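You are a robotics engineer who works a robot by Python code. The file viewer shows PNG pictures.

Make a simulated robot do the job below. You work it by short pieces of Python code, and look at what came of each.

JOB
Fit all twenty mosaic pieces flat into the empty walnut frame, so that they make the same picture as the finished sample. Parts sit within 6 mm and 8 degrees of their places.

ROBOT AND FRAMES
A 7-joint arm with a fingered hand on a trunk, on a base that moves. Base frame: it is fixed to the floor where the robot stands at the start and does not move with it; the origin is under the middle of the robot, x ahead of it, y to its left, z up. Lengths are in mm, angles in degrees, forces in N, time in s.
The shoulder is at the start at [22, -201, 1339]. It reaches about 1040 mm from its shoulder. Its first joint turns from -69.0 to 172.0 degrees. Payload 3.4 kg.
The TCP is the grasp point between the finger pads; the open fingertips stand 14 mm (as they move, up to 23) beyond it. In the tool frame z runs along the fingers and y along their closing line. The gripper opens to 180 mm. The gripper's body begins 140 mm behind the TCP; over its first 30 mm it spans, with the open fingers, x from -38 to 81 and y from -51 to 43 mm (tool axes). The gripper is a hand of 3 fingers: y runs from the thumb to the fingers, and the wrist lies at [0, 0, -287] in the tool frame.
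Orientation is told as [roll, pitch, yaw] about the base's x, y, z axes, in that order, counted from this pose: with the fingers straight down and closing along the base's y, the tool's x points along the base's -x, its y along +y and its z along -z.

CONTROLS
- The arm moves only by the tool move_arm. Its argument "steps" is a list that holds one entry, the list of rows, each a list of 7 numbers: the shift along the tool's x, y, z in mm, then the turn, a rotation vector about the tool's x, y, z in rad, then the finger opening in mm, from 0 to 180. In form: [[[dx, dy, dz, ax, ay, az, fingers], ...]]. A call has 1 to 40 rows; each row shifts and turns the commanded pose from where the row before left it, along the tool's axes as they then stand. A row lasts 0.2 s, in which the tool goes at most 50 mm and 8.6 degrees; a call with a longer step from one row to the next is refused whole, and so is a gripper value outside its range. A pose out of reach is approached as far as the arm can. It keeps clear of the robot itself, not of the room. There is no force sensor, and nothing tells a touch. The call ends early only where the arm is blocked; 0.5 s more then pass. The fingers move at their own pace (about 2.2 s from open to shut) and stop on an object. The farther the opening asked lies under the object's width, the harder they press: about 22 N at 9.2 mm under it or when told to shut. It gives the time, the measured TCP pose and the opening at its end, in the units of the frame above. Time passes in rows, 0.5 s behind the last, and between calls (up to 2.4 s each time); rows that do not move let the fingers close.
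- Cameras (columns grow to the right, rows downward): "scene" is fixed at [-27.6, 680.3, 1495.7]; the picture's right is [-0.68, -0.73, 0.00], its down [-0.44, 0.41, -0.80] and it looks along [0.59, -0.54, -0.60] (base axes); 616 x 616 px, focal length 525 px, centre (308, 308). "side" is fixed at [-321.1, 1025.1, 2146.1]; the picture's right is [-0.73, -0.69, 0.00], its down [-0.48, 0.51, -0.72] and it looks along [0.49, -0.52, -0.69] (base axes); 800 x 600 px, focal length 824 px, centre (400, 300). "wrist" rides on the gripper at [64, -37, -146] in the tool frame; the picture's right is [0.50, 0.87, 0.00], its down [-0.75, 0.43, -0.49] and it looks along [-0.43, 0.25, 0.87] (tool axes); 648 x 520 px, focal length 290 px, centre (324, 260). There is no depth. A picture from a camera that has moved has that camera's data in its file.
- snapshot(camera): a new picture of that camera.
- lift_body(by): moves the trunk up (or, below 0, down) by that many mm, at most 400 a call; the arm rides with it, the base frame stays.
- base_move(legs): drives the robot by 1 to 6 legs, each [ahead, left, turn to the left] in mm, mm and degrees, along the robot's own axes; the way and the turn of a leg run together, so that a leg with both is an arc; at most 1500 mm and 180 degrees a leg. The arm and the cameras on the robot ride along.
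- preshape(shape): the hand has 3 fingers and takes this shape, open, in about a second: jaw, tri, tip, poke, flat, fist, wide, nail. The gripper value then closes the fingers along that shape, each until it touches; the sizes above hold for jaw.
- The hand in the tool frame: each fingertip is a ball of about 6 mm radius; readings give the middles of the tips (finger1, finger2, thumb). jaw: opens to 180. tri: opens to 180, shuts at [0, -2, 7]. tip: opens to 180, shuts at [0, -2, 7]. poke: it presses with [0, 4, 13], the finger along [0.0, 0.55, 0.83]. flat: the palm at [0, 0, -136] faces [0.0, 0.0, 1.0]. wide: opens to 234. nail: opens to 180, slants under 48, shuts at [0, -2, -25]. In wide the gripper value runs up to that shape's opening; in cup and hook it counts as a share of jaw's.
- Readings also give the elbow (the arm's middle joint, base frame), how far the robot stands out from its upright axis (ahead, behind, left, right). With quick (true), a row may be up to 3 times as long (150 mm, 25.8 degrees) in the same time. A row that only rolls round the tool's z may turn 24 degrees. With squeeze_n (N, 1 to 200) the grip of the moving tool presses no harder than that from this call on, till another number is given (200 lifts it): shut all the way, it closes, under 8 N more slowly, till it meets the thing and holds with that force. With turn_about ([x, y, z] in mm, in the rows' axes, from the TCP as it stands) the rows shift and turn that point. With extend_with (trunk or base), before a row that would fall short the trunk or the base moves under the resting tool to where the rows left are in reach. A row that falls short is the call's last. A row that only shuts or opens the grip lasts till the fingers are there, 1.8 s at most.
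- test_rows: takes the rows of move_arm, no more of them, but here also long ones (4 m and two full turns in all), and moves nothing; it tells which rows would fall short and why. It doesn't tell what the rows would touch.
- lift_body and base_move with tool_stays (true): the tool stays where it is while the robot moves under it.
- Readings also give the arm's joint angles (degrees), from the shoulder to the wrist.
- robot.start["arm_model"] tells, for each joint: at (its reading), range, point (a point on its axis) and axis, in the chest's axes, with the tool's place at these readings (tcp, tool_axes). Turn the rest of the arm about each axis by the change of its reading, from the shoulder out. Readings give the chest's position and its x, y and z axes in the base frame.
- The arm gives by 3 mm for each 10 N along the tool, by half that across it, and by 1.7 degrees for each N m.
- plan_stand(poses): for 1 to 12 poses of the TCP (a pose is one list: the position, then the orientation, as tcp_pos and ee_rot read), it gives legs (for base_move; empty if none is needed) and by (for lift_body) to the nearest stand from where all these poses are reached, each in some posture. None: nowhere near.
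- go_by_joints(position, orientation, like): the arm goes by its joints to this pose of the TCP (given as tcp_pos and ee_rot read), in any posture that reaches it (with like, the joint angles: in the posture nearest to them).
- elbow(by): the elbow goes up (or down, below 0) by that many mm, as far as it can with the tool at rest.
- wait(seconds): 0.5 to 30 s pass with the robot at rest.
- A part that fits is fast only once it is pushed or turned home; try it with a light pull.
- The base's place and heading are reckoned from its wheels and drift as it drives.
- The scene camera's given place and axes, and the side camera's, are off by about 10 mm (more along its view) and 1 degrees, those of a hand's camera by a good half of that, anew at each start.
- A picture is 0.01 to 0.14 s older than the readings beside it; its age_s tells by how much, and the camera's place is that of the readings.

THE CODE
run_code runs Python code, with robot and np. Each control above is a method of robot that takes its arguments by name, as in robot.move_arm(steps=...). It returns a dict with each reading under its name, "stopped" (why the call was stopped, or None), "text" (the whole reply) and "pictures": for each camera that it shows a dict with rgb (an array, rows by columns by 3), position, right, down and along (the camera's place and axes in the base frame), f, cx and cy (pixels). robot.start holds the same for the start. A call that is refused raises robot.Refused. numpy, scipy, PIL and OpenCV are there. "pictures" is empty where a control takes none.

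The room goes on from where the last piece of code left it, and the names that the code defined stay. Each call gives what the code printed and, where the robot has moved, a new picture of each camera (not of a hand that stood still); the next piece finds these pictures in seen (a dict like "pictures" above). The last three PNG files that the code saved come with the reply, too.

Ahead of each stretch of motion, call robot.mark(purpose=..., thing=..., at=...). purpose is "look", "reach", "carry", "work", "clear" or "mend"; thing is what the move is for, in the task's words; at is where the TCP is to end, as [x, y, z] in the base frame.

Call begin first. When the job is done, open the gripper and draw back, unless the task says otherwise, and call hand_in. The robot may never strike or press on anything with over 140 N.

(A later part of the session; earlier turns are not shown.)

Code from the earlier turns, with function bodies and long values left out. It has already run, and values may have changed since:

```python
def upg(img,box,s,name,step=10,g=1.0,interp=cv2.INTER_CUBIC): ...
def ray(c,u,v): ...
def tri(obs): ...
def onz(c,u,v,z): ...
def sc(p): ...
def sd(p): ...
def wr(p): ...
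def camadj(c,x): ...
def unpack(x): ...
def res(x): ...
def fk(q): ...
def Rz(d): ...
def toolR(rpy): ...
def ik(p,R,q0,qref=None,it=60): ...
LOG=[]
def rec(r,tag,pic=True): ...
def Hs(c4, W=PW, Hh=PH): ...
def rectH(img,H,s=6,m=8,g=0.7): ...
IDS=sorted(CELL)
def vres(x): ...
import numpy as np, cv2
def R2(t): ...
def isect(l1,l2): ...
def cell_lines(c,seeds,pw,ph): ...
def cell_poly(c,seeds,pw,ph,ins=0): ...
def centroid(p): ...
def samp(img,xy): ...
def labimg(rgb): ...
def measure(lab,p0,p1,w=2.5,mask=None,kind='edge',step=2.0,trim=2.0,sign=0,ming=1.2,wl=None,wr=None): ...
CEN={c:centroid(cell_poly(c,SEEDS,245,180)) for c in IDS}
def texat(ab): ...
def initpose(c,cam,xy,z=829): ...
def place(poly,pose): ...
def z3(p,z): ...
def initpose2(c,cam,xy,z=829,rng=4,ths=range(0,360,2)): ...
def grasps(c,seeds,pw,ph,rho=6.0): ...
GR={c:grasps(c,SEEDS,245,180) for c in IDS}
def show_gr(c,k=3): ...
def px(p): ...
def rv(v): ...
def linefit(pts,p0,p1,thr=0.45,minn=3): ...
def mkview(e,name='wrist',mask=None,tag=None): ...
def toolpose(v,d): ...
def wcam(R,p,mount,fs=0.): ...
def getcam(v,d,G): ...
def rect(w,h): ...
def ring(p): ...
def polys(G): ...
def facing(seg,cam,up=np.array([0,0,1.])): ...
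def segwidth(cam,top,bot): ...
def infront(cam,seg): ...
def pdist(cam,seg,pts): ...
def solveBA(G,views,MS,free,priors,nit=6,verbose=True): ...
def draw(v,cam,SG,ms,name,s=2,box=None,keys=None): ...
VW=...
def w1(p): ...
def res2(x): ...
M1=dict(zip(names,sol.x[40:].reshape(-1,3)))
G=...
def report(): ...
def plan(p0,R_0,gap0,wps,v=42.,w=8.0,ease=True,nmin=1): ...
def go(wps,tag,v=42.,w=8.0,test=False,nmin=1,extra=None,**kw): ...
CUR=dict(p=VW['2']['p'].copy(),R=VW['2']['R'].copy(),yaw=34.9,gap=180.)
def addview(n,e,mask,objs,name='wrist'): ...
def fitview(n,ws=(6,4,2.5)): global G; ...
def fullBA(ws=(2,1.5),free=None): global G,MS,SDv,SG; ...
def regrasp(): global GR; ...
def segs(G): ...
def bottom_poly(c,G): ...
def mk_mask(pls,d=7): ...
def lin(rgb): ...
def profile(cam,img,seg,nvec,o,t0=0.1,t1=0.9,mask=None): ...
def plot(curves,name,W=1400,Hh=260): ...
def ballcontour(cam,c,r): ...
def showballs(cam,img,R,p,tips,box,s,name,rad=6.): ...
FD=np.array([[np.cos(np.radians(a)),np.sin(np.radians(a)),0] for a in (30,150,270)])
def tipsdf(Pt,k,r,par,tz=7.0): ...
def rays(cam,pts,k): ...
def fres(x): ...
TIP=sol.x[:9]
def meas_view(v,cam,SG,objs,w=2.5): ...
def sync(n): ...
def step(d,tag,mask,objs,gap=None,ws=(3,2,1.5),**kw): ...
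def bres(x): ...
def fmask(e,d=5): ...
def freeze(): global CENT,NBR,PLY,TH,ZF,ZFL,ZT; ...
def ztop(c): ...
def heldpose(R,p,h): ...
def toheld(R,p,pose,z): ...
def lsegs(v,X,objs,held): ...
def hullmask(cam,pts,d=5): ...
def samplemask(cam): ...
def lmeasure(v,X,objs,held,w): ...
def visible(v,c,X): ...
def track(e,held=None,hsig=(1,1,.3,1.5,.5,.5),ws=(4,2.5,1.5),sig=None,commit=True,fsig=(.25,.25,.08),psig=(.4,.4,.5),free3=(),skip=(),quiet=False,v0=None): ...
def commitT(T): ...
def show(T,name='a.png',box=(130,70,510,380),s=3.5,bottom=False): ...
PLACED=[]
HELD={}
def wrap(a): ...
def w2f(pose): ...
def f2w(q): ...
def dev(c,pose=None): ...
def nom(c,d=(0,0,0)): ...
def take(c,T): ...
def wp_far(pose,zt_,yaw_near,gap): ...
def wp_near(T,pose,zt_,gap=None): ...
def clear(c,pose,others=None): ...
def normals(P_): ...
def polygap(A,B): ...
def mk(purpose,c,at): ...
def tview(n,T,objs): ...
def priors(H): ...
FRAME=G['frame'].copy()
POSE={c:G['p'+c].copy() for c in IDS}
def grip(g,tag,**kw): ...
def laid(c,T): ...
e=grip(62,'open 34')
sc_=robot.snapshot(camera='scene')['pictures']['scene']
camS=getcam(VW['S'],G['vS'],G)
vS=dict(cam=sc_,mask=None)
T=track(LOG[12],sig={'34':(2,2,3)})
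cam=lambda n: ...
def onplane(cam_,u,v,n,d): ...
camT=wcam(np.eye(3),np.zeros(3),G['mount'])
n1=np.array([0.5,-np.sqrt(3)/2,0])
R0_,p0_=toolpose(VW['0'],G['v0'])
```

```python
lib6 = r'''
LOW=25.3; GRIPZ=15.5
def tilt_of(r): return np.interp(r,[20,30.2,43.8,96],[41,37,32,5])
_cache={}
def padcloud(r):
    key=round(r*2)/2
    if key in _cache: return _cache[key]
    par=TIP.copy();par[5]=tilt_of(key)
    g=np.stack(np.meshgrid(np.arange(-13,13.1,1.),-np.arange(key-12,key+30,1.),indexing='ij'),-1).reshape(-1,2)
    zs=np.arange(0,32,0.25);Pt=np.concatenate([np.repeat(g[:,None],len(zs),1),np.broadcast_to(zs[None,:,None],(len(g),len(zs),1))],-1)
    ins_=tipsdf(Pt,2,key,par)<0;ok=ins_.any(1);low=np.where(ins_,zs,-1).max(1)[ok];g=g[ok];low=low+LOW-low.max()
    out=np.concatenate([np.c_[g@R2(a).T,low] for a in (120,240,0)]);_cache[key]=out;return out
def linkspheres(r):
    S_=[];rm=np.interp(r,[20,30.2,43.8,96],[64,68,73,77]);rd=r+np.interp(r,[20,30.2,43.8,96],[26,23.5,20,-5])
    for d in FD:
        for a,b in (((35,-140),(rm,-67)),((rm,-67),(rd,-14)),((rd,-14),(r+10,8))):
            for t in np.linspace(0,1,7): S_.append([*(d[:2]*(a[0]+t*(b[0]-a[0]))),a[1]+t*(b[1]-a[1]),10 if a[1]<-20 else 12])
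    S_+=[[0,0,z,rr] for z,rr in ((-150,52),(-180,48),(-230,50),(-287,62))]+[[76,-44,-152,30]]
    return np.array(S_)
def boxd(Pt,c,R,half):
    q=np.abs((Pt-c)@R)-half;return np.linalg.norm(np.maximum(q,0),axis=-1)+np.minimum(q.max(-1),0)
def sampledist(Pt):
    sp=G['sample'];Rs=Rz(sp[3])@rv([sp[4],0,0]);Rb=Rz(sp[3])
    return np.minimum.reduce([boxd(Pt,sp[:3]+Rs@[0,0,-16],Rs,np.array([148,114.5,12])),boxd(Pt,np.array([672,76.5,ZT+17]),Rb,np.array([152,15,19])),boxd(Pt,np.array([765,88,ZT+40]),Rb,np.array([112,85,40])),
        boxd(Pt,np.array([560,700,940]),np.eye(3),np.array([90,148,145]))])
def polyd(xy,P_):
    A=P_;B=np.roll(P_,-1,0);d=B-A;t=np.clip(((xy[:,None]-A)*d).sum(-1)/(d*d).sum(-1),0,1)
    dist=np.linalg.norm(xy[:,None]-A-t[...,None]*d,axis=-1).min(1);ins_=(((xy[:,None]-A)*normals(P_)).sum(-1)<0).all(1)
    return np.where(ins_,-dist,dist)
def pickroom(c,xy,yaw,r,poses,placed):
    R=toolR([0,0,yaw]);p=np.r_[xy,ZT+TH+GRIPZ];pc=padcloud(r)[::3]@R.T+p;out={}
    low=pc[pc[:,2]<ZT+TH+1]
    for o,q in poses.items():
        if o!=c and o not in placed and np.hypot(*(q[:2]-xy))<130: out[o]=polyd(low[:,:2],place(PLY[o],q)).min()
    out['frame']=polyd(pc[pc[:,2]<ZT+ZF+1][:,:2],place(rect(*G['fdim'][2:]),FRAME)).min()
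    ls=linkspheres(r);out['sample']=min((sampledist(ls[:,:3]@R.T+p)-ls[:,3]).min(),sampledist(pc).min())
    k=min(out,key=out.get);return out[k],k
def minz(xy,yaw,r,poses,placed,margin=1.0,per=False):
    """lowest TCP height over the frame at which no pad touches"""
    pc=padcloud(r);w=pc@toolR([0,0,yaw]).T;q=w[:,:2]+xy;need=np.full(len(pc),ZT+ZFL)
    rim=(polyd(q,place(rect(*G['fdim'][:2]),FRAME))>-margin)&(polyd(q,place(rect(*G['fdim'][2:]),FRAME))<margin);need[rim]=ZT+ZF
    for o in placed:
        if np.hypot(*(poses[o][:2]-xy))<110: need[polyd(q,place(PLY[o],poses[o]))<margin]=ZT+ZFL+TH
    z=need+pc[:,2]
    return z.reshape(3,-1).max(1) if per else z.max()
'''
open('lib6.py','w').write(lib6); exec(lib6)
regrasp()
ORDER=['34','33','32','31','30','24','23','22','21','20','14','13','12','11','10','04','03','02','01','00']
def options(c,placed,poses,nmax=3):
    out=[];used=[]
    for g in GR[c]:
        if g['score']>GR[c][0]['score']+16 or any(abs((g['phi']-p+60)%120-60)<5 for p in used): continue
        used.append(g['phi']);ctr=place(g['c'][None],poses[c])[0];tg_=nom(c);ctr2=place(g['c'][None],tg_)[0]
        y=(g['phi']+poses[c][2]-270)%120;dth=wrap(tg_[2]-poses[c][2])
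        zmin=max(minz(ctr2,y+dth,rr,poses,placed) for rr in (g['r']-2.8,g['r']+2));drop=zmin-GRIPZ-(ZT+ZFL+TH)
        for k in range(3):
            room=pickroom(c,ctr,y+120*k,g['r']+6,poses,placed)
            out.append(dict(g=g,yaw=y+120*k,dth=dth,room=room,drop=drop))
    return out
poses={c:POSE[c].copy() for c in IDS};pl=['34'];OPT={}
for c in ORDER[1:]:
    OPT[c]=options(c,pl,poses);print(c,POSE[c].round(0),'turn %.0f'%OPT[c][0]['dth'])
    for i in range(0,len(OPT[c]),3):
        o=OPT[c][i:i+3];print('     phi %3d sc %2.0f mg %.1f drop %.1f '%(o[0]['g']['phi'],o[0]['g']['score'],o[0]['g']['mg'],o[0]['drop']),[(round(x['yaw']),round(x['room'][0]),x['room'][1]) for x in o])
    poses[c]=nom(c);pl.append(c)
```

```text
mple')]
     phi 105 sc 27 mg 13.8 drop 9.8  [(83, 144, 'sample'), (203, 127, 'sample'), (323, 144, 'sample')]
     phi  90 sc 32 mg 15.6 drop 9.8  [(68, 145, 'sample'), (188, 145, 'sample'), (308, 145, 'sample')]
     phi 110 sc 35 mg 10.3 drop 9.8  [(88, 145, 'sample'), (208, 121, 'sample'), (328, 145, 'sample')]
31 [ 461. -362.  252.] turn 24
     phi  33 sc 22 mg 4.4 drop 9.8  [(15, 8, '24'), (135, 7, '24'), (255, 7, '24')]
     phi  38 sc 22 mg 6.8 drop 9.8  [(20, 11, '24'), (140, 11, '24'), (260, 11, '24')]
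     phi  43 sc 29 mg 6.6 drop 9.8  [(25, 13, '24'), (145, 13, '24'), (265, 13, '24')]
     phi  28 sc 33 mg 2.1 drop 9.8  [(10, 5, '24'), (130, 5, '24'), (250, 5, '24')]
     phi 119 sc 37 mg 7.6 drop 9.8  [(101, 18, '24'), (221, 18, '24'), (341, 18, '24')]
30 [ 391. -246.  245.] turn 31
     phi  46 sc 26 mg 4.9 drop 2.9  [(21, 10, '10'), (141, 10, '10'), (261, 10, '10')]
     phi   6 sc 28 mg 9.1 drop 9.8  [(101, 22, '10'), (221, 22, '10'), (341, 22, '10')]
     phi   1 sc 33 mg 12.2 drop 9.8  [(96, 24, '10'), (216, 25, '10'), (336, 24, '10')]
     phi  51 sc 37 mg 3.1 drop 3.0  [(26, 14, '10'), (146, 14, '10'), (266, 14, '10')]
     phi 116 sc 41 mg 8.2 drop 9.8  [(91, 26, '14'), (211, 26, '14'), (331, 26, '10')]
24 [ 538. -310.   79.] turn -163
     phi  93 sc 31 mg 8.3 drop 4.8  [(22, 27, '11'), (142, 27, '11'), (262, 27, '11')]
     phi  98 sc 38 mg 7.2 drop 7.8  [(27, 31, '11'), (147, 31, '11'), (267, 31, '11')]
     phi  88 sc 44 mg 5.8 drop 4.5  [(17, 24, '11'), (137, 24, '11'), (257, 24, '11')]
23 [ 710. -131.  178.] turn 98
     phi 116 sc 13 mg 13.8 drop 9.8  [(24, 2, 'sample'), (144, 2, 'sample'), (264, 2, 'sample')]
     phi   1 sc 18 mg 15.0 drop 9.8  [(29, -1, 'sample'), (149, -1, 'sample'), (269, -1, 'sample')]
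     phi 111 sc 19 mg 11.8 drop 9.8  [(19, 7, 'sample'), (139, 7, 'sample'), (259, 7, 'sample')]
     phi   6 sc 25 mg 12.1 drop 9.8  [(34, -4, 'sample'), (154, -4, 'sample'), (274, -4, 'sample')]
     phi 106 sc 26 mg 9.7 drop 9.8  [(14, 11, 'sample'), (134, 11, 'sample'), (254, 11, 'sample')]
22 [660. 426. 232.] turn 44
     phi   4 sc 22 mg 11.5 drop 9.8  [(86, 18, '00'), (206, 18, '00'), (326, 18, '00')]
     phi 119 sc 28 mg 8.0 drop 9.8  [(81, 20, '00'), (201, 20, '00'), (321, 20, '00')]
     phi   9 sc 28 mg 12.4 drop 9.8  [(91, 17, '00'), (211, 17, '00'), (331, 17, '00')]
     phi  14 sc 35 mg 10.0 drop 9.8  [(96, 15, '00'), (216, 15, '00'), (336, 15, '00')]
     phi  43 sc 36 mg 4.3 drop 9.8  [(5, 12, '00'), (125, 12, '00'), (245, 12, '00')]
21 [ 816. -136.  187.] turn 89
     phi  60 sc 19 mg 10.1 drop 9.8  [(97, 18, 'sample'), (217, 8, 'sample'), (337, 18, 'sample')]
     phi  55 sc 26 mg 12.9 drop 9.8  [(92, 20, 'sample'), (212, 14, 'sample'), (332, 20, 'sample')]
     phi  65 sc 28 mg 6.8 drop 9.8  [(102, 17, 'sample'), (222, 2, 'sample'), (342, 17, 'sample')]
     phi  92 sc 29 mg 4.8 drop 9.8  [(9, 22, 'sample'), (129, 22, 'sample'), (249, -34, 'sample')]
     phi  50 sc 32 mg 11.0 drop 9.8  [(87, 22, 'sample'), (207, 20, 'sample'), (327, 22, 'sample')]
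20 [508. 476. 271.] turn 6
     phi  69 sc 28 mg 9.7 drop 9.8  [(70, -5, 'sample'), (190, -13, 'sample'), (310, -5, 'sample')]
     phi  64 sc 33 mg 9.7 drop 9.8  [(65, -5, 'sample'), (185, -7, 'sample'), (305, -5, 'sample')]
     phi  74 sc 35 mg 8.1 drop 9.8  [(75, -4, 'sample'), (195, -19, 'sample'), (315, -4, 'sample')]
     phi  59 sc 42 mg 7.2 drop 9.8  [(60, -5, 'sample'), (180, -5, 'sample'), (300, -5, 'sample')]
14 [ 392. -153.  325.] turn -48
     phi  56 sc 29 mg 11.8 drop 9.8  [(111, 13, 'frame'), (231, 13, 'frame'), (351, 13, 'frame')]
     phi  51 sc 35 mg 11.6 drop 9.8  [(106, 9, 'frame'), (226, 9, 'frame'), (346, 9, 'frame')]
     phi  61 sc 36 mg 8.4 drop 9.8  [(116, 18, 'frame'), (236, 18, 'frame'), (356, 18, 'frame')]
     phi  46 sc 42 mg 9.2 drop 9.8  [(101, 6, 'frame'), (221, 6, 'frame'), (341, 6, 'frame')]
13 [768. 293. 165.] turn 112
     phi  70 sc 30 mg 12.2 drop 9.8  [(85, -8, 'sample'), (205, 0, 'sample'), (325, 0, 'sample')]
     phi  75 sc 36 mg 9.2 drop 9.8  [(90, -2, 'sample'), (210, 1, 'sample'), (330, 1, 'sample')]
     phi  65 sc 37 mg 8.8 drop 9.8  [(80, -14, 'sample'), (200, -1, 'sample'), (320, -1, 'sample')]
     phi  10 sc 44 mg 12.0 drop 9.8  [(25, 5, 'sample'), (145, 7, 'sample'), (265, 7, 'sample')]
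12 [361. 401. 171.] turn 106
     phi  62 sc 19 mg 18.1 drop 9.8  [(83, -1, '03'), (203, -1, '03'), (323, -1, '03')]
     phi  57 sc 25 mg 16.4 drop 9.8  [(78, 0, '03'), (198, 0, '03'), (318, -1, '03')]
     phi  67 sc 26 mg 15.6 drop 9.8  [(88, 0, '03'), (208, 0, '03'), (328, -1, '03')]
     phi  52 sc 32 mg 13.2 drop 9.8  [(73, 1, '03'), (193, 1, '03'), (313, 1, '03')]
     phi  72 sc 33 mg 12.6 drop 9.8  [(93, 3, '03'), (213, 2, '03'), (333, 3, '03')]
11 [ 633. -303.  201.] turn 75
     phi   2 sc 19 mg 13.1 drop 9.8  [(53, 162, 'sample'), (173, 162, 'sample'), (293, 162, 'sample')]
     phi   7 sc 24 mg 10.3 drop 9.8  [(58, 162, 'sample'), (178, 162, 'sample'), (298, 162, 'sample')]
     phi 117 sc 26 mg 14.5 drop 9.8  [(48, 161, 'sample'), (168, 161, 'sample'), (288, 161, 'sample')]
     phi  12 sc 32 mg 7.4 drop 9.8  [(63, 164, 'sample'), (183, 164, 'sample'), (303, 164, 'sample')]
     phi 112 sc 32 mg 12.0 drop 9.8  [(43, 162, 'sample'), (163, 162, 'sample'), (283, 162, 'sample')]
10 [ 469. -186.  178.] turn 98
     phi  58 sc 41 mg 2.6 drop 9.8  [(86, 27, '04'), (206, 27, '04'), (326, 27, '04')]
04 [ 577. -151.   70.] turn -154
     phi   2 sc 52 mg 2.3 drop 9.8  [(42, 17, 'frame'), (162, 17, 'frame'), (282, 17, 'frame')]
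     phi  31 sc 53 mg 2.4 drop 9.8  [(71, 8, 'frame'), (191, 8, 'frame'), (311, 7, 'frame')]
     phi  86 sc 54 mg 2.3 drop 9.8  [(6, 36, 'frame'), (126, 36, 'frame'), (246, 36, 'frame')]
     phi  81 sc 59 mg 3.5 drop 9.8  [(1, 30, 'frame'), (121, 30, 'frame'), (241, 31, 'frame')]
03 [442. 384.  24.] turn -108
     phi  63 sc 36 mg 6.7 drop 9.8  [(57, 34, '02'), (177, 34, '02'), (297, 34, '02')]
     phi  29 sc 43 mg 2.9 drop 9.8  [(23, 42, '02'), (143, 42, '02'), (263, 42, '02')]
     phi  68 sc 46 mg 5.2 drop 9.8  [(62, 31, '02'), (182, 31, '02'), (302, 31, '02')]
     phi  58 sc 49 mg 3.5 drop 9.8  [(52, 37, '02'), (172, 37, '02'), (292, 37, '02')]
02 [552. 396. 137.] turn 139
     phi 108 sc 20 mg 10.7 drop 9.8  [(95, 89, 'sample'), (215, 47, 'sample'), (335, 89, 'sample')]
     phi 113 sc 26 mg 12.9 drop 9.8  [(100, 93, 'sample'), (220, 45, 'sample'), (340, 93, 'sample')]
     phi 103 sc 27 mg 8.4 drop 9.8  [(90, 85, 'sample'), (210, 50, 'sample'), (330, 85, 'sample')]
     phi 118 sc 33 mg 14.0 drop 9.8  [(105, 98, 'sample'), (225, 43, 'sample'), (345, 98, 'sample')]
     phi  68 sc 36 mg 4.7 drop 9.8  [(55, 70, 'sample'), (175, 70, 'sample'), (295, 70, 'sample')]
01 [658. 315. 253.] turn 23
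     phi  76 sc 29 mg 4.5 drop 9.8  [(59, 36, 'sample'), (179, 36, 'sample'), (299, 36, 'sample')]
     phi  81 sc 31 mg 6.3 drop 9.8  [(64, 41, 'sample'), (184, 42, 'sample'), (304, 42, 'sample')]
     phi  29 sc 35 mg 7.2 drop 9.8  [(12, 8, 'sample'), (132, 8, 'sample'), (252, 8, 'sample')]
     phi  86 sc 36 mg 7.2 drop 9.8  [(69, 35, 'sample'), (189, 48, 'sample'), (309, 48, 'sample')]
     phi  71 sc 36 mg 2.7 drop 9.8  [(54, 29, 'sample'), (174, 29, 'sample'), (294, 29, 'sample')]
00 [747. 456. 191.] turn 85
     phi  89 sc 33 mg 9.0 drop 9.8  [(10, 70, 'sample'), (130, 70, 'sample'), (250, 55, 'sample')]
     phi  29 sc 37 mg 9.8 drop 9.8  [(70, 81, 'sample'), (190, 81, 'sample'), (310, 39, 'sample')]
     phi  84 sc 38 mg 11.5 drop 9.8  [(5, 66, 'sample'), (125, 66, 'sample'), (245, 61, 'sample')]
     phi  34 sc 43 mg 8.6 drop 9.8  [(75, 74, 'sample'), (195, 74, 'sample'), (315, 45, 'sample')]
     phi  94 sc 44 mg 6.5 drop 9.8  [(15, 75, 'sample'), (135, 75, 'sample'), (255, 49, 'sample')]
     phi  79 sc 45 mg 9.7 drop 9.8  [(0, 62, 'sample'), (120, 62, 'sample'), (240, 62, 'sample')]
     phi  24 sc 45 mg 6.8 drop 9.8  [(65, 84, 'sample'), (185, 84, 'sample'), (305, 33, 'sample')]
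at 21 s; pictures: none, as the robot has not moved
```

```python
def popt(c):
    print(c,POSE[c].round(0),'turn %.0f'%OPT[c][0]['dth'])
    for i in range(0,len(OPT[c]),3):
        o=OPT[c][i:i+3];print('  ',i,'phi %3d sc %2.0f mg %.1f r %.1f drop %.1f '%(o[0]['g']['phi'],o[0]['g']['score'],o[0]['g']['mg'],o[0]['g']['r'],o[0]['drop']),[(round(x['yaw']),round(x['room'][0]),x['room'][1]) for x in o])
popt('33');popt('32')
```

```text
33 [508. 264. 272.] turn 4
   0 phi  46 sc 19 mg 11.6 r 33.9 drop 2.9  [(48, 0, 'frame'), (168, -1, 'frame'), (288, -1, 'frame')]
   3 phi  51 sc 24 mg 13.0 r 33.9 drop 2.9  [(53, 3, 'frame'), (173, 2, 'frame'), (293, 2, 'frame')]
   6 phi  41 sc 24 mg 9.6 r 34.2 drop 4.0  [(43, -3, 'frame'), (163, -4, 'frame'), (283, -3, 'frame')]
   9 phi   5 sc 28 mg 7.8 r 38.0 drop 9.8  [(7, -15, 'frame'), (127, -16, 'frame'), (247, -15, 'frame')]
   12 phi  56 sc 31 mg 9.7 r 34.1 drop 2.9  [(58, 6, 'frame'), (178, 5, 'frame'), (298, 5, 'frame')]
   15 phi  10 sc 33 mg 3.4 r 37.7 drop 9.8  [(12, -16, 'frame'), (132, -17, 'frame'), (252, -16, 'frame')]
32 [ 800. -281.    8.] turn -91
   0 phi 100 sc 21 mg 16.4 r 27.9 drop 9.8  [(78, 144, 'sample'), (198, 134, 'sample'), (318, 144, 'sample')]
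   3 phi  95 sc 24 mg 17.8 r 27.9 drop 9.8  [(73, 144, 'sample'), (193, 141, 'sample'), (313, 144, 'sample')]
   6 phi 105 sc 27 mg 13.8 r 28.2 drop 9.8  [(83, 144, 'sample'), (203, 127, 'sample'), (323, 144, 'sample')]
   9 phi  90 sc 32 mg 15.6 r 28.0 drop 9.8  [(68, 145, 'sample'), (188, 145, 'sample'), (308, 145, 'sample')]
   12 phi 110 sc 35 mg 10.3 r 28.7 drop 9.8  [(88, 145, 'sample'), (208, 121, 'sample'), (328, 145, 'sample')]
at 21 s; pictures: none, as the robot has not moved
```

```python
lib7 = r'''
def pickg(c,phi):
    return min([g for g in GR[c] if g['phi']==phi%120],key=lambda g:g['score'])
FOFF=np.zeros(2)
def gpose(J):
    c,g=J['c'],J['g'];y=g['phi']+POSE[c][2]-270;y=J['yaw']+(y-J['yaw']+60)%120-60
    return place(g['c'][None],POSE[c])[0]-(toolR([0,0,y])@np.r_[FOFF,0])[:2],y
def pathroom(Q,held=False):
    m=1e9
    for a,b in zip(Q[:-1],Q[1:]):
        for t in (0,.5):
            q=a+(b-a)*t;r=q[4]/2+6;R=toolR([0,0,q[3]]);ls=linkspheres(r)
            m=min(m,(sampledist(ls[:,:3]@R.T+q[:3])-ls[:,3]).min(),sampledist(padcloud(r)[::17]@R.T+q[:3]).min())
    return m
def arc(end,via=(),up=20,zt=886,down=16):
    """straight up, over, and down onto the end point"""
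    p=CUR['p'];y0,g0=CUR['yaw'],CUR['gap'];end=np.array(end,float)
    pts=np.array([p[:2]]+[v[:2] for v in via]+[end[:2]]);d=np.linalg.norm(np.diff(pts,axis=0),axis=1);s=np.r_[0,np.cumsum(d)];L=s[-1]
    def at(x,z):
        f=x/L;return (np.interp(x,s,pts[:,0]),np.interp(x,s,pts[:,1]),z,y0+(end[3]-y0)*f,g0+(end[4]-g0)*min(1,1.6*f))
    a,b=min(45,L*.3),min(45,L*.3)
    w=[(p[0],p[1],p[2]+up,y0,g0),at(a,max(zt,p[2]+up+4))]+[at(x,v[2] if len(v)>2 else zt) for x,v in zip(s[1:-1],via) if a+5<x<L-b-5]+[at(L-b,max(zt,end[2]+8)),tuple(end)]
    return w
def run(wps,tag,minroom=4,**kw):
    rows,p,R,Q=plan(CUR['p'],CUR['R'],CUR['gap'],wps);room=pathroom(Q);t=robot.test_rows(steps=[rows])['text']
    if room<minroom or not t.startswith('every row'):
        if not(room>=minroom and kw.get('extend_with')): print('NOT RUN: room %.0f'%room,t);print(Q);return None
    return go(wps,tag,**kw)
def approach(c,phi,yaw,via=(),spare=5.,hover=20,up=16,**kw):
    global J
    J=dict(c=c,g=pickg(c,phi),yaw=yaw);xy,y=gpose(J);J['yaw']=y;J['open']=2*(J['g']['r']+spare-6)
    print('room',pickroom(c,xy,y,J['g']['r']+spare,POSE,PLACED),'yaw',y,'open',J['open'])
    mk('reach',c,(*xy,ZT+TH+GRIPZ))
    e=run(arc((*xy,ZT+TH+GRIPZ+hover,y,J['open']),via,up=up),'above '+c,**kw)
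    if e: return track(e,ws=(5,3,2,1.5),sig={c:(1.5,1.5,2)})
def grasp(T,gz=None,squeeze=8,under=7,dxy=(0,0)):
    c=J['c'];xy,y=gpose(J);E=T['e']['cmd']['p']-T['p'];ey=wrap(T['e']['cmd']['yaw']-T['eu'][2]);z=ZT+TH+(gz or GRIPZ)
    p=np.r_[xy+dxy,z]+E;J['shut']=2*(J['g']['r']-6)-under;g_=CUR['gap']
    e=go([(p[0],p[1],p[2]+11,y+ey,g_),(*p,y+ey,g_)],'grip '+c,v=20,extra=[g_,J['shut']],squeeze_n=squeeze)
    T=track(e,sig={c:(2.5,2.5,4)},free3=[c]);print('  piece',T['X'][c],'+-',T['SD'][c])
    T=track(e,sig={c:(2.5,2.5,4)},quiet=True);take(c,T)
    cg=(T['R'].T@(np.r_[place(J['g']['c'][None],POSE[c])[0],ztop(c)]-T['p']));print('  grip centre in tool',cg,'width %.1f read %.1f'%(2*(J['g']['r']-6),e['finger_gap']))
    return T
'''
open('lib7.py','w').write(lib7); exec(lib7)
T8=LOG[8]['T'];g=GR['34'][0];print(g['c'],g['phi'],T8['R'].T@(np.r_[place(g['c'][None],T8['X']['34'][:3])[0],ZT+TH]-T8['p']))
T=approach('33',52,54)
if T: a=show(T)
```

```text
[ 1.9 -0.8] 14 [-1.69  0.94 14.63]
room (np.float64(3.810971615771602), 'frame') yaw 54.02834231533069 open 65.8699429421961
13 above 33 t 24.1 pos [503.6, 263.2, 858.6] rot [0.2, 0.0, 53.7] gap 65.9 stopped None q [30.7, 50.2, -42.9, 110.7, -123.4, 96.8, 114.3]
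   rows 11 cmd [504.66 262.4  860.06] 54.03 err [-1.06  0.8  -1.46] tips [[33.1, 20.3, 6.9], [-33.8, 19.8, 7.2], [-0.4, -39.1, 6.6]] chest z 1339.4
  tcp [502.88 263.58 859.21] eu [ 0.09  0.02 53.63] dv [-1.    0.25  0.55 -0.07 -0.06 -0.05] | n 41 med 0.74 out 2 frame d [ 0.16 -0.14 -0.04] dz [0.]
  moved {'01': [0.2, 0.3, 0.7], '02': [-0.6, -0.1, -0.3], '13': [1.7, -0.5, -0.9], '20': [-0.5, 0.3, -0.3], '33': [-0.6, -0.4, 0.4]}
at 24 s; pictures: scene, wrist, side, a.png
```

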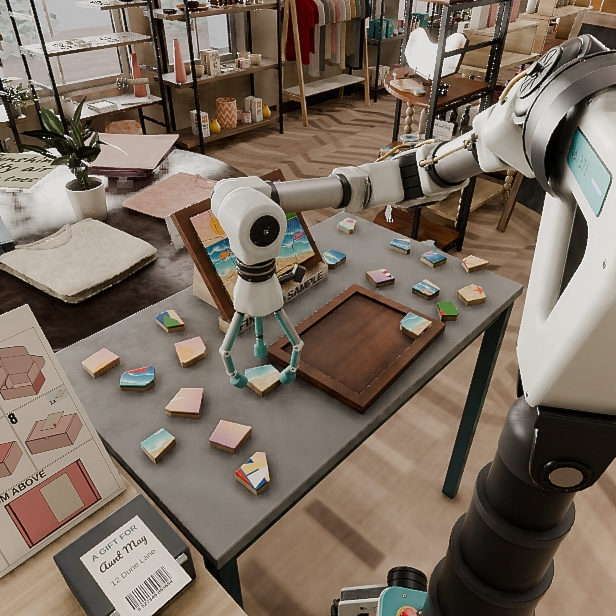

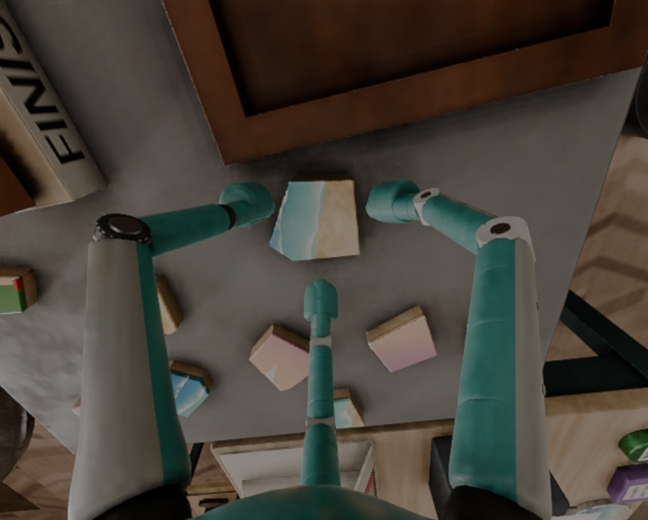

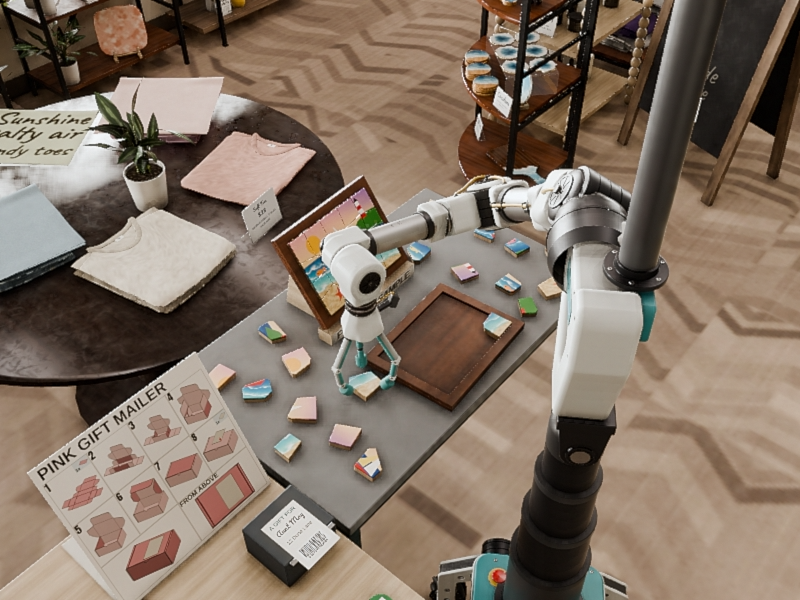

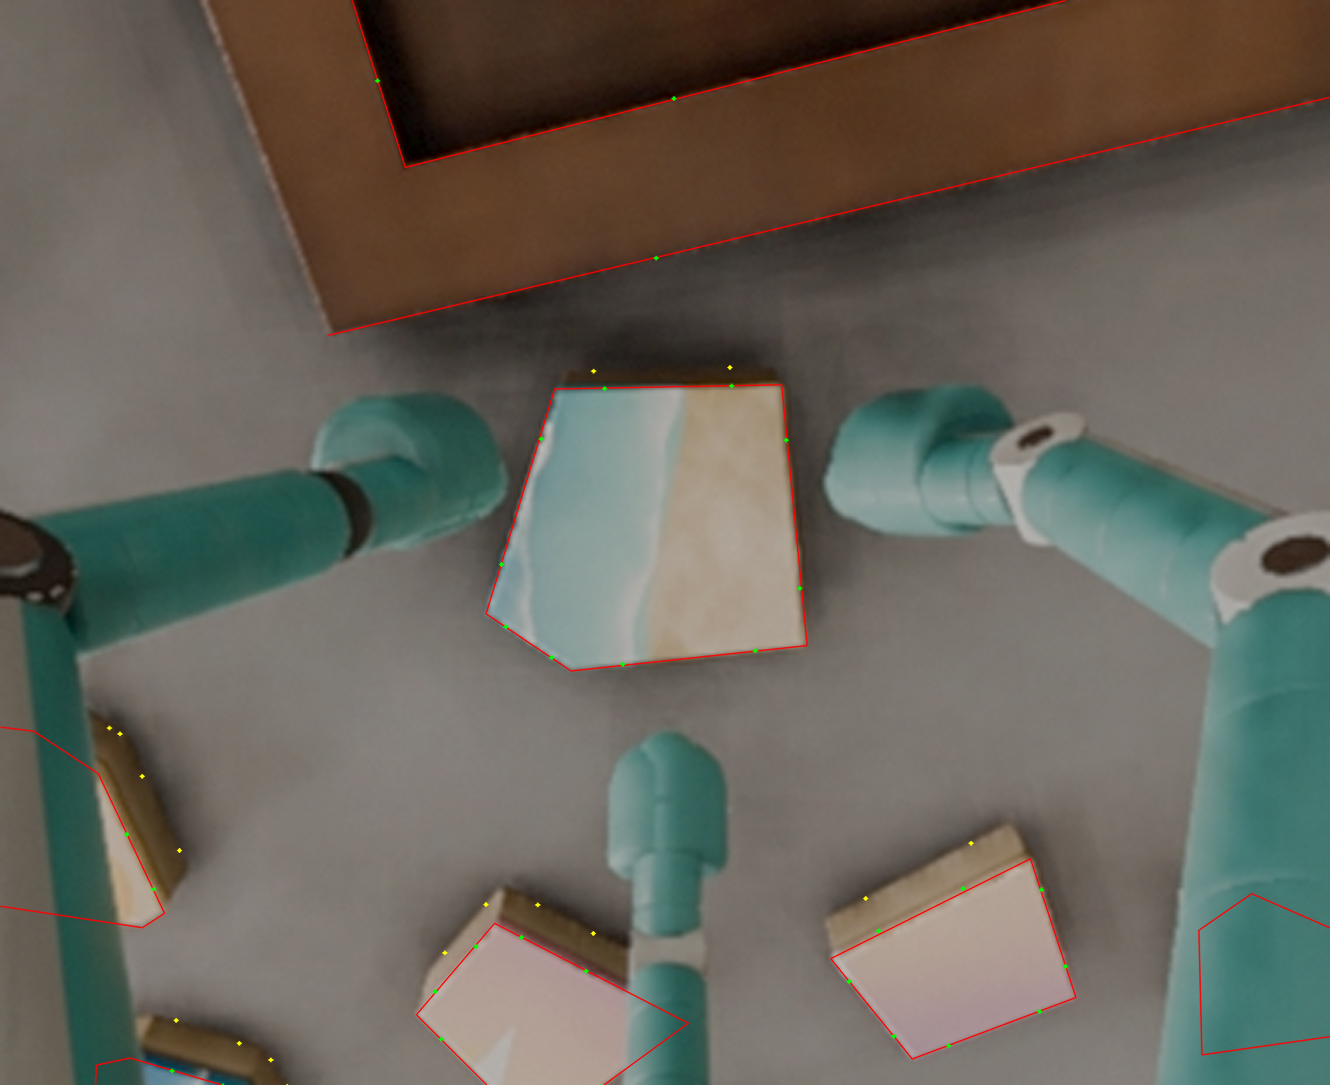

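```python
FOFF=np.array([-1.0,0.]);BAV=[(13,['frame','33','01','02','03','13','22','20'])]
T=grasp(T);a=show(T)
```

```text
14 grip 33 t 26.4 pos [503.0, 259.8, 841.4] rot [0.3, 0.0, 54.8] gap 52.2 stopped None q [29.3, 50.3, -43.7, 109.4, -124.5, 94.5, 112.4]
   rows 6 cmd [505.31 260.03 840.91] 54.87 err [-2.31 -0.23  0.49] tips [[27.0, 15.7, 6.9], [-25.9, 15.7, 7.2], [-0.4, -31.7, 7.6]] chest z 1339.4
  tcp [502.88 260.58 840.93] eu [ 0.12  0.12 54.78] dv [-0.35  0.33 -0.43 -0.17 -0.1  -0.  ] | n 36 med 0.44 out 2 frame d [ 0.02 -0.17  0.02] dz [0.]
  moved {'00': [0.3, 0.2, 0.4], '01': [-0.3, 0.2, -0.7], '33': [-0.5, -0.8, -0.2]}
  piece [506.81 263.24 272.29  -0.68   0.29  -0.29] +- [0.2  0.23 0.25 0.43 0.44 0.43]
held [  -4.29   -1.84   16.57 -142.32    0.12   -0.15]
  grip centre in tool [-0.8  -0.41 16.58] width 55.9 read 52.2
at 26 s; pictures: scene, wrist, side, a.png
```

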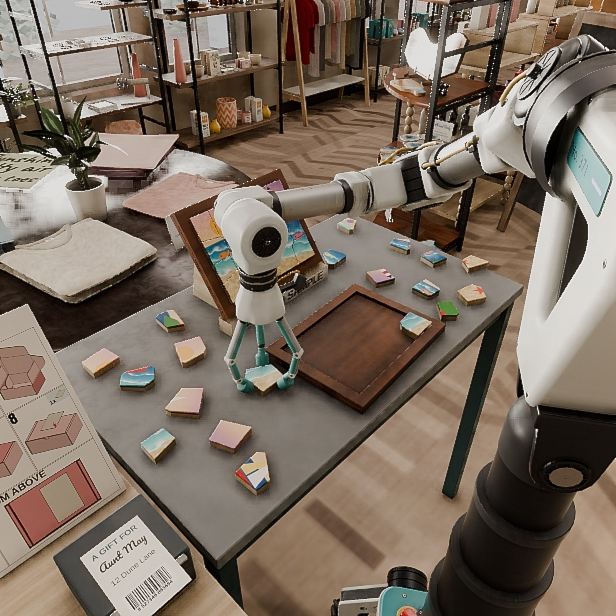

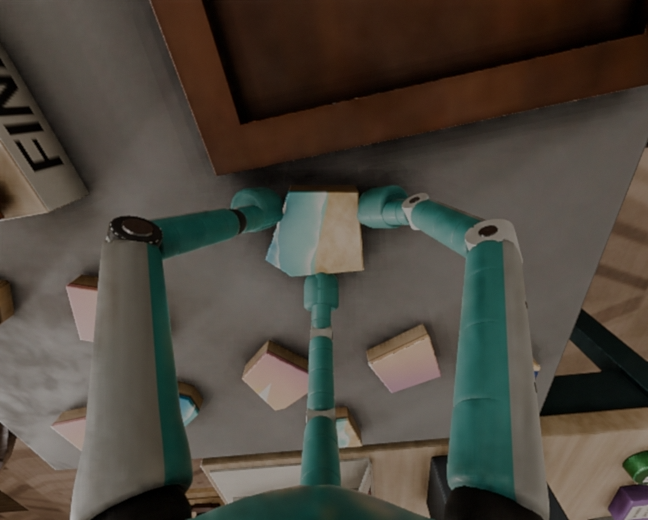

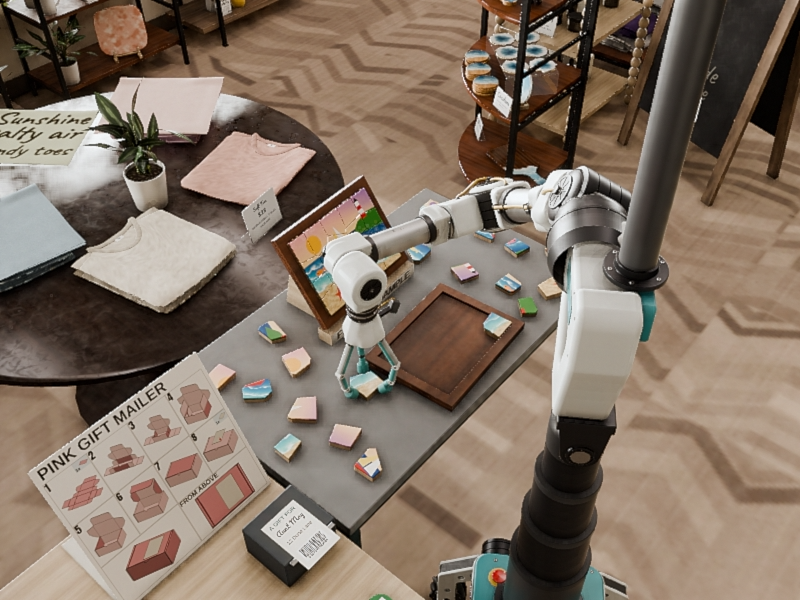

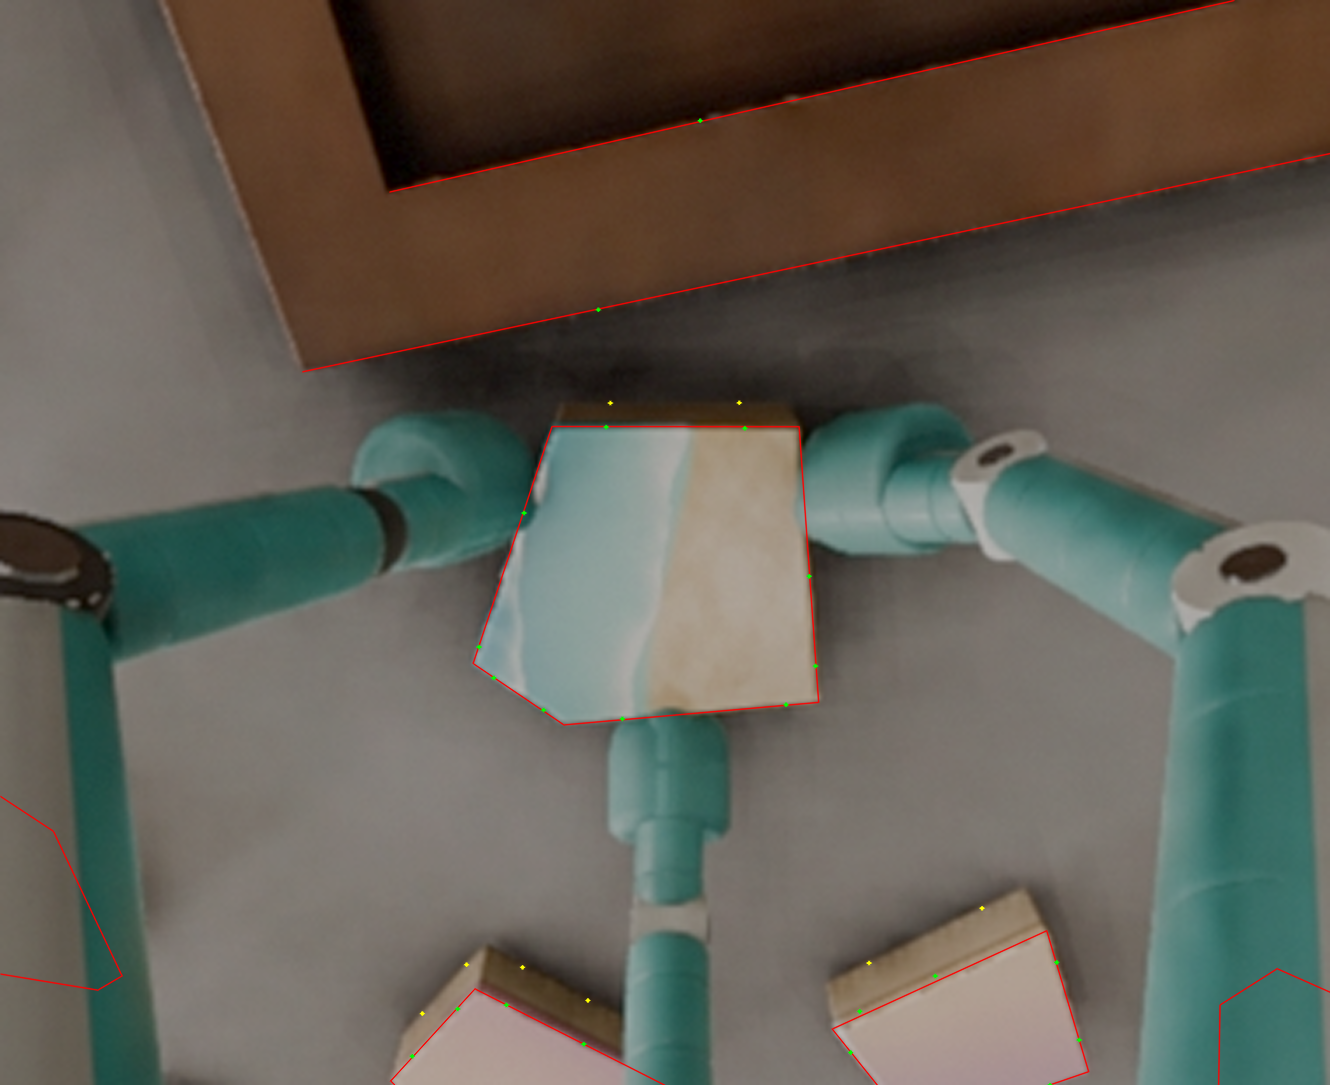

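```python
lib8 = r'''
from scipy.optimize import linprog, minimize
def cons(c,placed=None,poses=None,rot=0.):
    """rows a.d <= b for the shift d (frame axes) of piece c from its nominal place; b is the gap at d=0"""
    placed=PLACED if placed is None else placed;poses=POSE if poses is None else poses
    P_=place(PLY[c],np.r_[CEN[c],rot]);N=normals(P_);w,h=G['fdim'][:2]/2;out=[]
    for i,nb in enumerate(NBR[c]):
        if nb in 'TBLR':
            n={'T':(0,1),'B':(0,-1),'L':(-1,0),'R':(1,0)}[nb];n=np.array(n,float);out.append((nb,n,(w if nb in 'LR' else h)-(P_@n).max()))
        elif nb in placed and nb!=c:
            out.append((nb,N[i],polygap2(P_,place(PLY[nb],w2f(poses[nb])),N[i])))
    return out
def polygap2(A,B,n):
    t=np.array([-n[1],n[0]]);best=-1e9
    for a in np.radians(np.arange(-4,4.01,0.1)):
        m=n*np.cos(a)+t*np.sin(a);best=max(best,(B@m).min()-(A@m).max())
    return best
def target(c,gap=0.,gapwall=None,dirn=(1,-1),rot=0.,far=0.6):
    """shift nearest the start corner with these gaps; far walls keep their own margin"""
    C=cons(c,rot=rot);gw=gap if gapwall is None else gapwall
    b=[x[2]-(gw if x[0] in 'BR' else far if x[0] in 'TL' else gap) for x in C]
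    r=linprog(-np.array(dirn,float),A_ub=[x[1] for x in C],b_ub=b,bounds=[(-4,4.5),(-4,4)])
    return np.r_[r.x,rot] if r.success else None
def widest(c,cap=1.6,rot=0.):
    C=cons(c,rot=rot);r=linprog([-.02,.02,-1],A_ub=[[*x[1],1] for x in C],b_ub=[x[2] for x in C],bounds=[(-6,6),(-6,6),(-5,cap)])
    return np.r_[r.x[:2],rot],r.x[2]
def zlow(c,d,opened=True):
    w=wp_far(nom(c,d),0,CUR['yaw'],0);r=J['g']['r'];xy=np.array(w[:2])+(toolR([0,0,w[3]])@np.r_[FOFF,0])[:2]
    z=max(minz(xy,w[3],rr,POSE,PLACED) for rr in ((r-2.8,r+1.5) if opened else (r-2.8,)))-HELD['h'][2]
    return max(z,ZT+ZFL+TH)
def carry(via=(),dyaw=None,hover=4.,up=18,**kw):
    c=J['c'];d,m=widest(c);print('entry',d,'gap %.2f'%m,'home',target(c))
    pose=nom(c,d);dy=wrap(pose[2]-POSE[c][2]) if dyaw is None else dyaw
    w=wp_far(pose,ZT+ZFL+2*TH+hover,CUR['yaw']+dy,CUR['gap']);mk('carry',c,(w[0],w[1],zlow(c,d)+HELD['h'][2]))
    e=run(arc(w,via,up=up,zt=890),'hover '+c,**kw)
    if e: return look(e)
def look(e,**kw):
    c=J['c'];T=track(e,held=c,**kw);print('  dev',dev(c,T['hw']),'gaps',clear(c,T['hw']),'bottom over floor %.1f'%(T['hz']-TH-ZT-ZFL));return T
def insert(T,d_in,d_home,dz=0.3,zbias=-0.4):
    c=J['c'];z=max(zlow(c,d_in),zlow(c,d_home))+dz;print('release top %.1f drop %.1f'%(z,z-ZT-ZFL-TH))
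    zc=ZT+ZFL+2*TH+2;wps=[]
    if T['hz']>zc+0.5: wps.append(wp_near(T,nom(c,d_in),zc))
    wps.append(wp_near(T,nom(c,d_in),z+zbias));rows=[]
    p,R,gp=CUR['p'],CUR['R'],CUR['gap'];y0=CUR['yaw']
    if np.abs(np.array(d_in)-d_home).max()>0.05: wps.append(wp_near(T,nom(c,d_home),z+zbias))
    for w in wps:
        r_,p,R,Q=plan(p,R,gp,[w],v=12,ease=False);rows+=r_;CUR['yaw']=w[3]
    r=robot.move_arm(steps=[rows]);e=rec(r,'in '+c);CUR.update(p=p,R=R);e['cmd']=dict(CUR);print('   rows',len(rows),'tips',r['fingertips'])
    return look(e,psig=(.6,.6,.7))
def release(T,more=8):
    c=J['c'];mk('clear',c,CUR['p']);e=grip(2*(J['g']['r']-6)+more-4,'open '+c);laid(c,T);HELD.pop('c',None)
    T=track(e,sig={c:(2,2,3)},free3=[c],commit=False,quiet=True,ws=(5,3,2,1.5));print('  free fit z,tilt',T['X'][c][3:],'+-',T['SD'][c][3:],'dz',T['X']['dz'])
    T=track(e,sig={c:(2,2,3)},ws=(5,3,2,1.5));state([c]);return T
def state(cs=None):
    for c in cs or PLACED: print('  ',c,'dev',dev(c),clear(c,POSE[c]))
'''
open('lib8.py','w').write(lib8); exec(lib8)
T=carry()
if T: a=show(T)
```

```text
entry [-1.36  1.43  0.  ] gap 1.60 home [ 0.04 -0.17  0.  ]
15 hover 33 t 29.6 pos [397.2, 10.1, 871.1] rot [0.2, -0.3, 58.6] gap 52.1 stopped None q [4.6, 102.8, -50.7, 136.2, -118.0, 49.7, 116.5]
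   rows 10 cmd [398.71   8.63 871.1 ] 58.78 err [-1.51  1.47 -0.  ] tips [[27.0, 15.7, 6.9], [-26.1, 14.9, 6.5], [-0.4, -31.7, 7.6]] chest z 1338.7
  tcp [397.33   9.84 870.84] eu [ 0.14 -0.12 58.62] dv [ 0.48 -0.08 -0.52 -0.05 -0.03  0.02] | n 20 med 0.83 out 3 frame d [ 0.13  0.21 -0.02] dz [-0.07]
  held [  -3.92   -2.39   16.67 -142.28    0.09   -0.68] +- [0.11 0.08 0.22 0.24 0.33 0.32] change [ 0.37 -0.55  0.11  0.04 -0.03 -0.53] edges 5 
   world [401.4   11.99 -83.66] top 854.17 lean [-0.38 -0.71]
  moved {'34': [-0.5, -0.5, 0.5]}
  dev [-1.91  0.25 -0.11] gaps {'34': 2.93, 'B': 0.37} bottom over floor 17.6
at 30 s; pictures: scene, wrist, side, a.png
```

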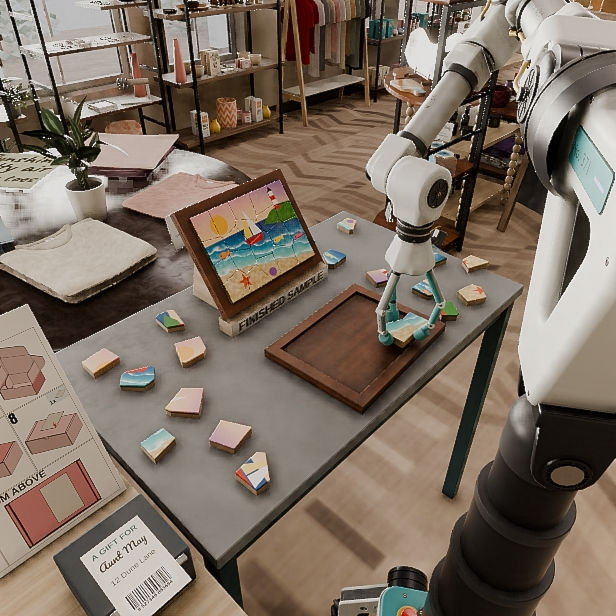

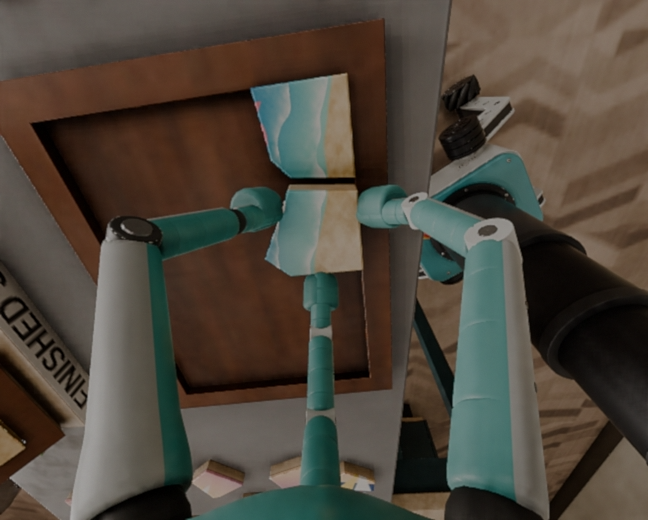

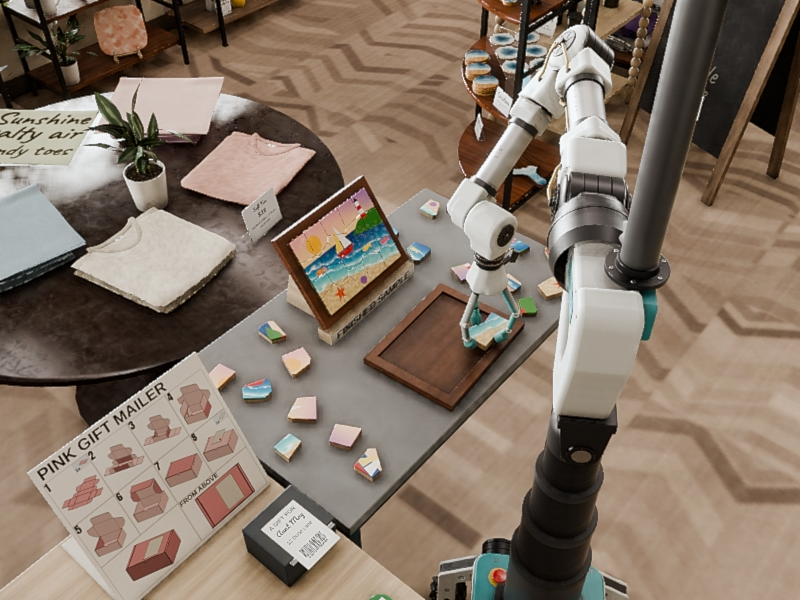

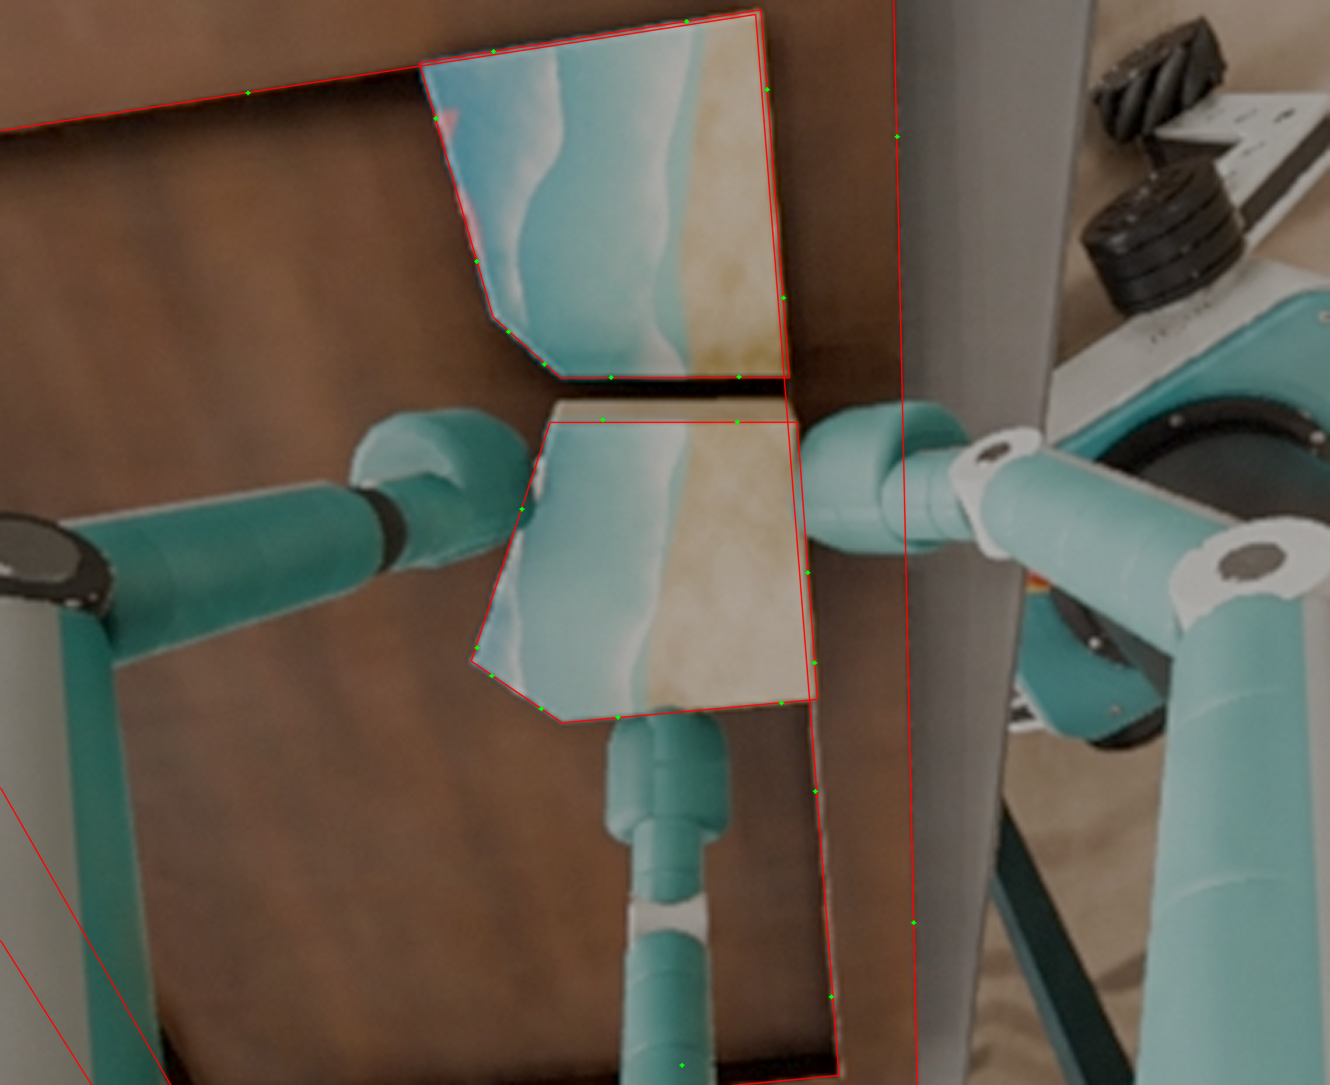

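```python
state();d_in,m=widest('33',1.3);d_home=target('33',-0.25);print(d_in,d_home)
T=insert(T,d_in,d_home);state();a=show(T)
```

```text
34 dev [ 0.58 -0.5   0.06] {'R': -0.19, 'B': -0.36}
[-0.12  1.13  0.  ] [ 1.24 -0.42  0.  ]
release top 838.6 drop 2.1
16 in 33 t 31.0 pos [396.8, 8.0, 855.1] rot [0.2, -0.3, 58.6] gap 52.2 stopped None q [3.8, 100.7, -51.6, 134.5, -120.1, 49.4, 116.7]
   rows 5 tips [[27.5, 15.6, 6.7], [-26.1, 14.9, 6.5], [-0.4, -31.7, 7.6]]
  tcp [397.89   7.17 854.63] eu [ 0.12 -0.15 58.62] dv [ 0.87 -0.26 -0.58 -0.03 -0.07 -0.01] | n 19 med 0.79 out 4 frame d [-0.07  0.02 -0.  ] dz [-0.07]
  held [  -4.07   -2.52   16.9  -142.49   -0.02   -0.99] +- [0.14 0.1  0.23 0.25 0.36 0.41] change [-0.15 -0.13  0.22 -0.21 -0.12 -0.31] edges 5 
   world [402.15   9.39 -83.86] top 837.74 lean [-0.47 -1.06]
  moved {}
  dev [ 0.78  0.77 -0.3 ] gaps {'34': 0.26, 'B': 0.79} bottom over floor 1.2
   34 dev [ 0.56 -0.53  0.05] {'R': -0.15, 'B': -0.39}
at 31 s; pictures: scene, wrist, side, a.png
```

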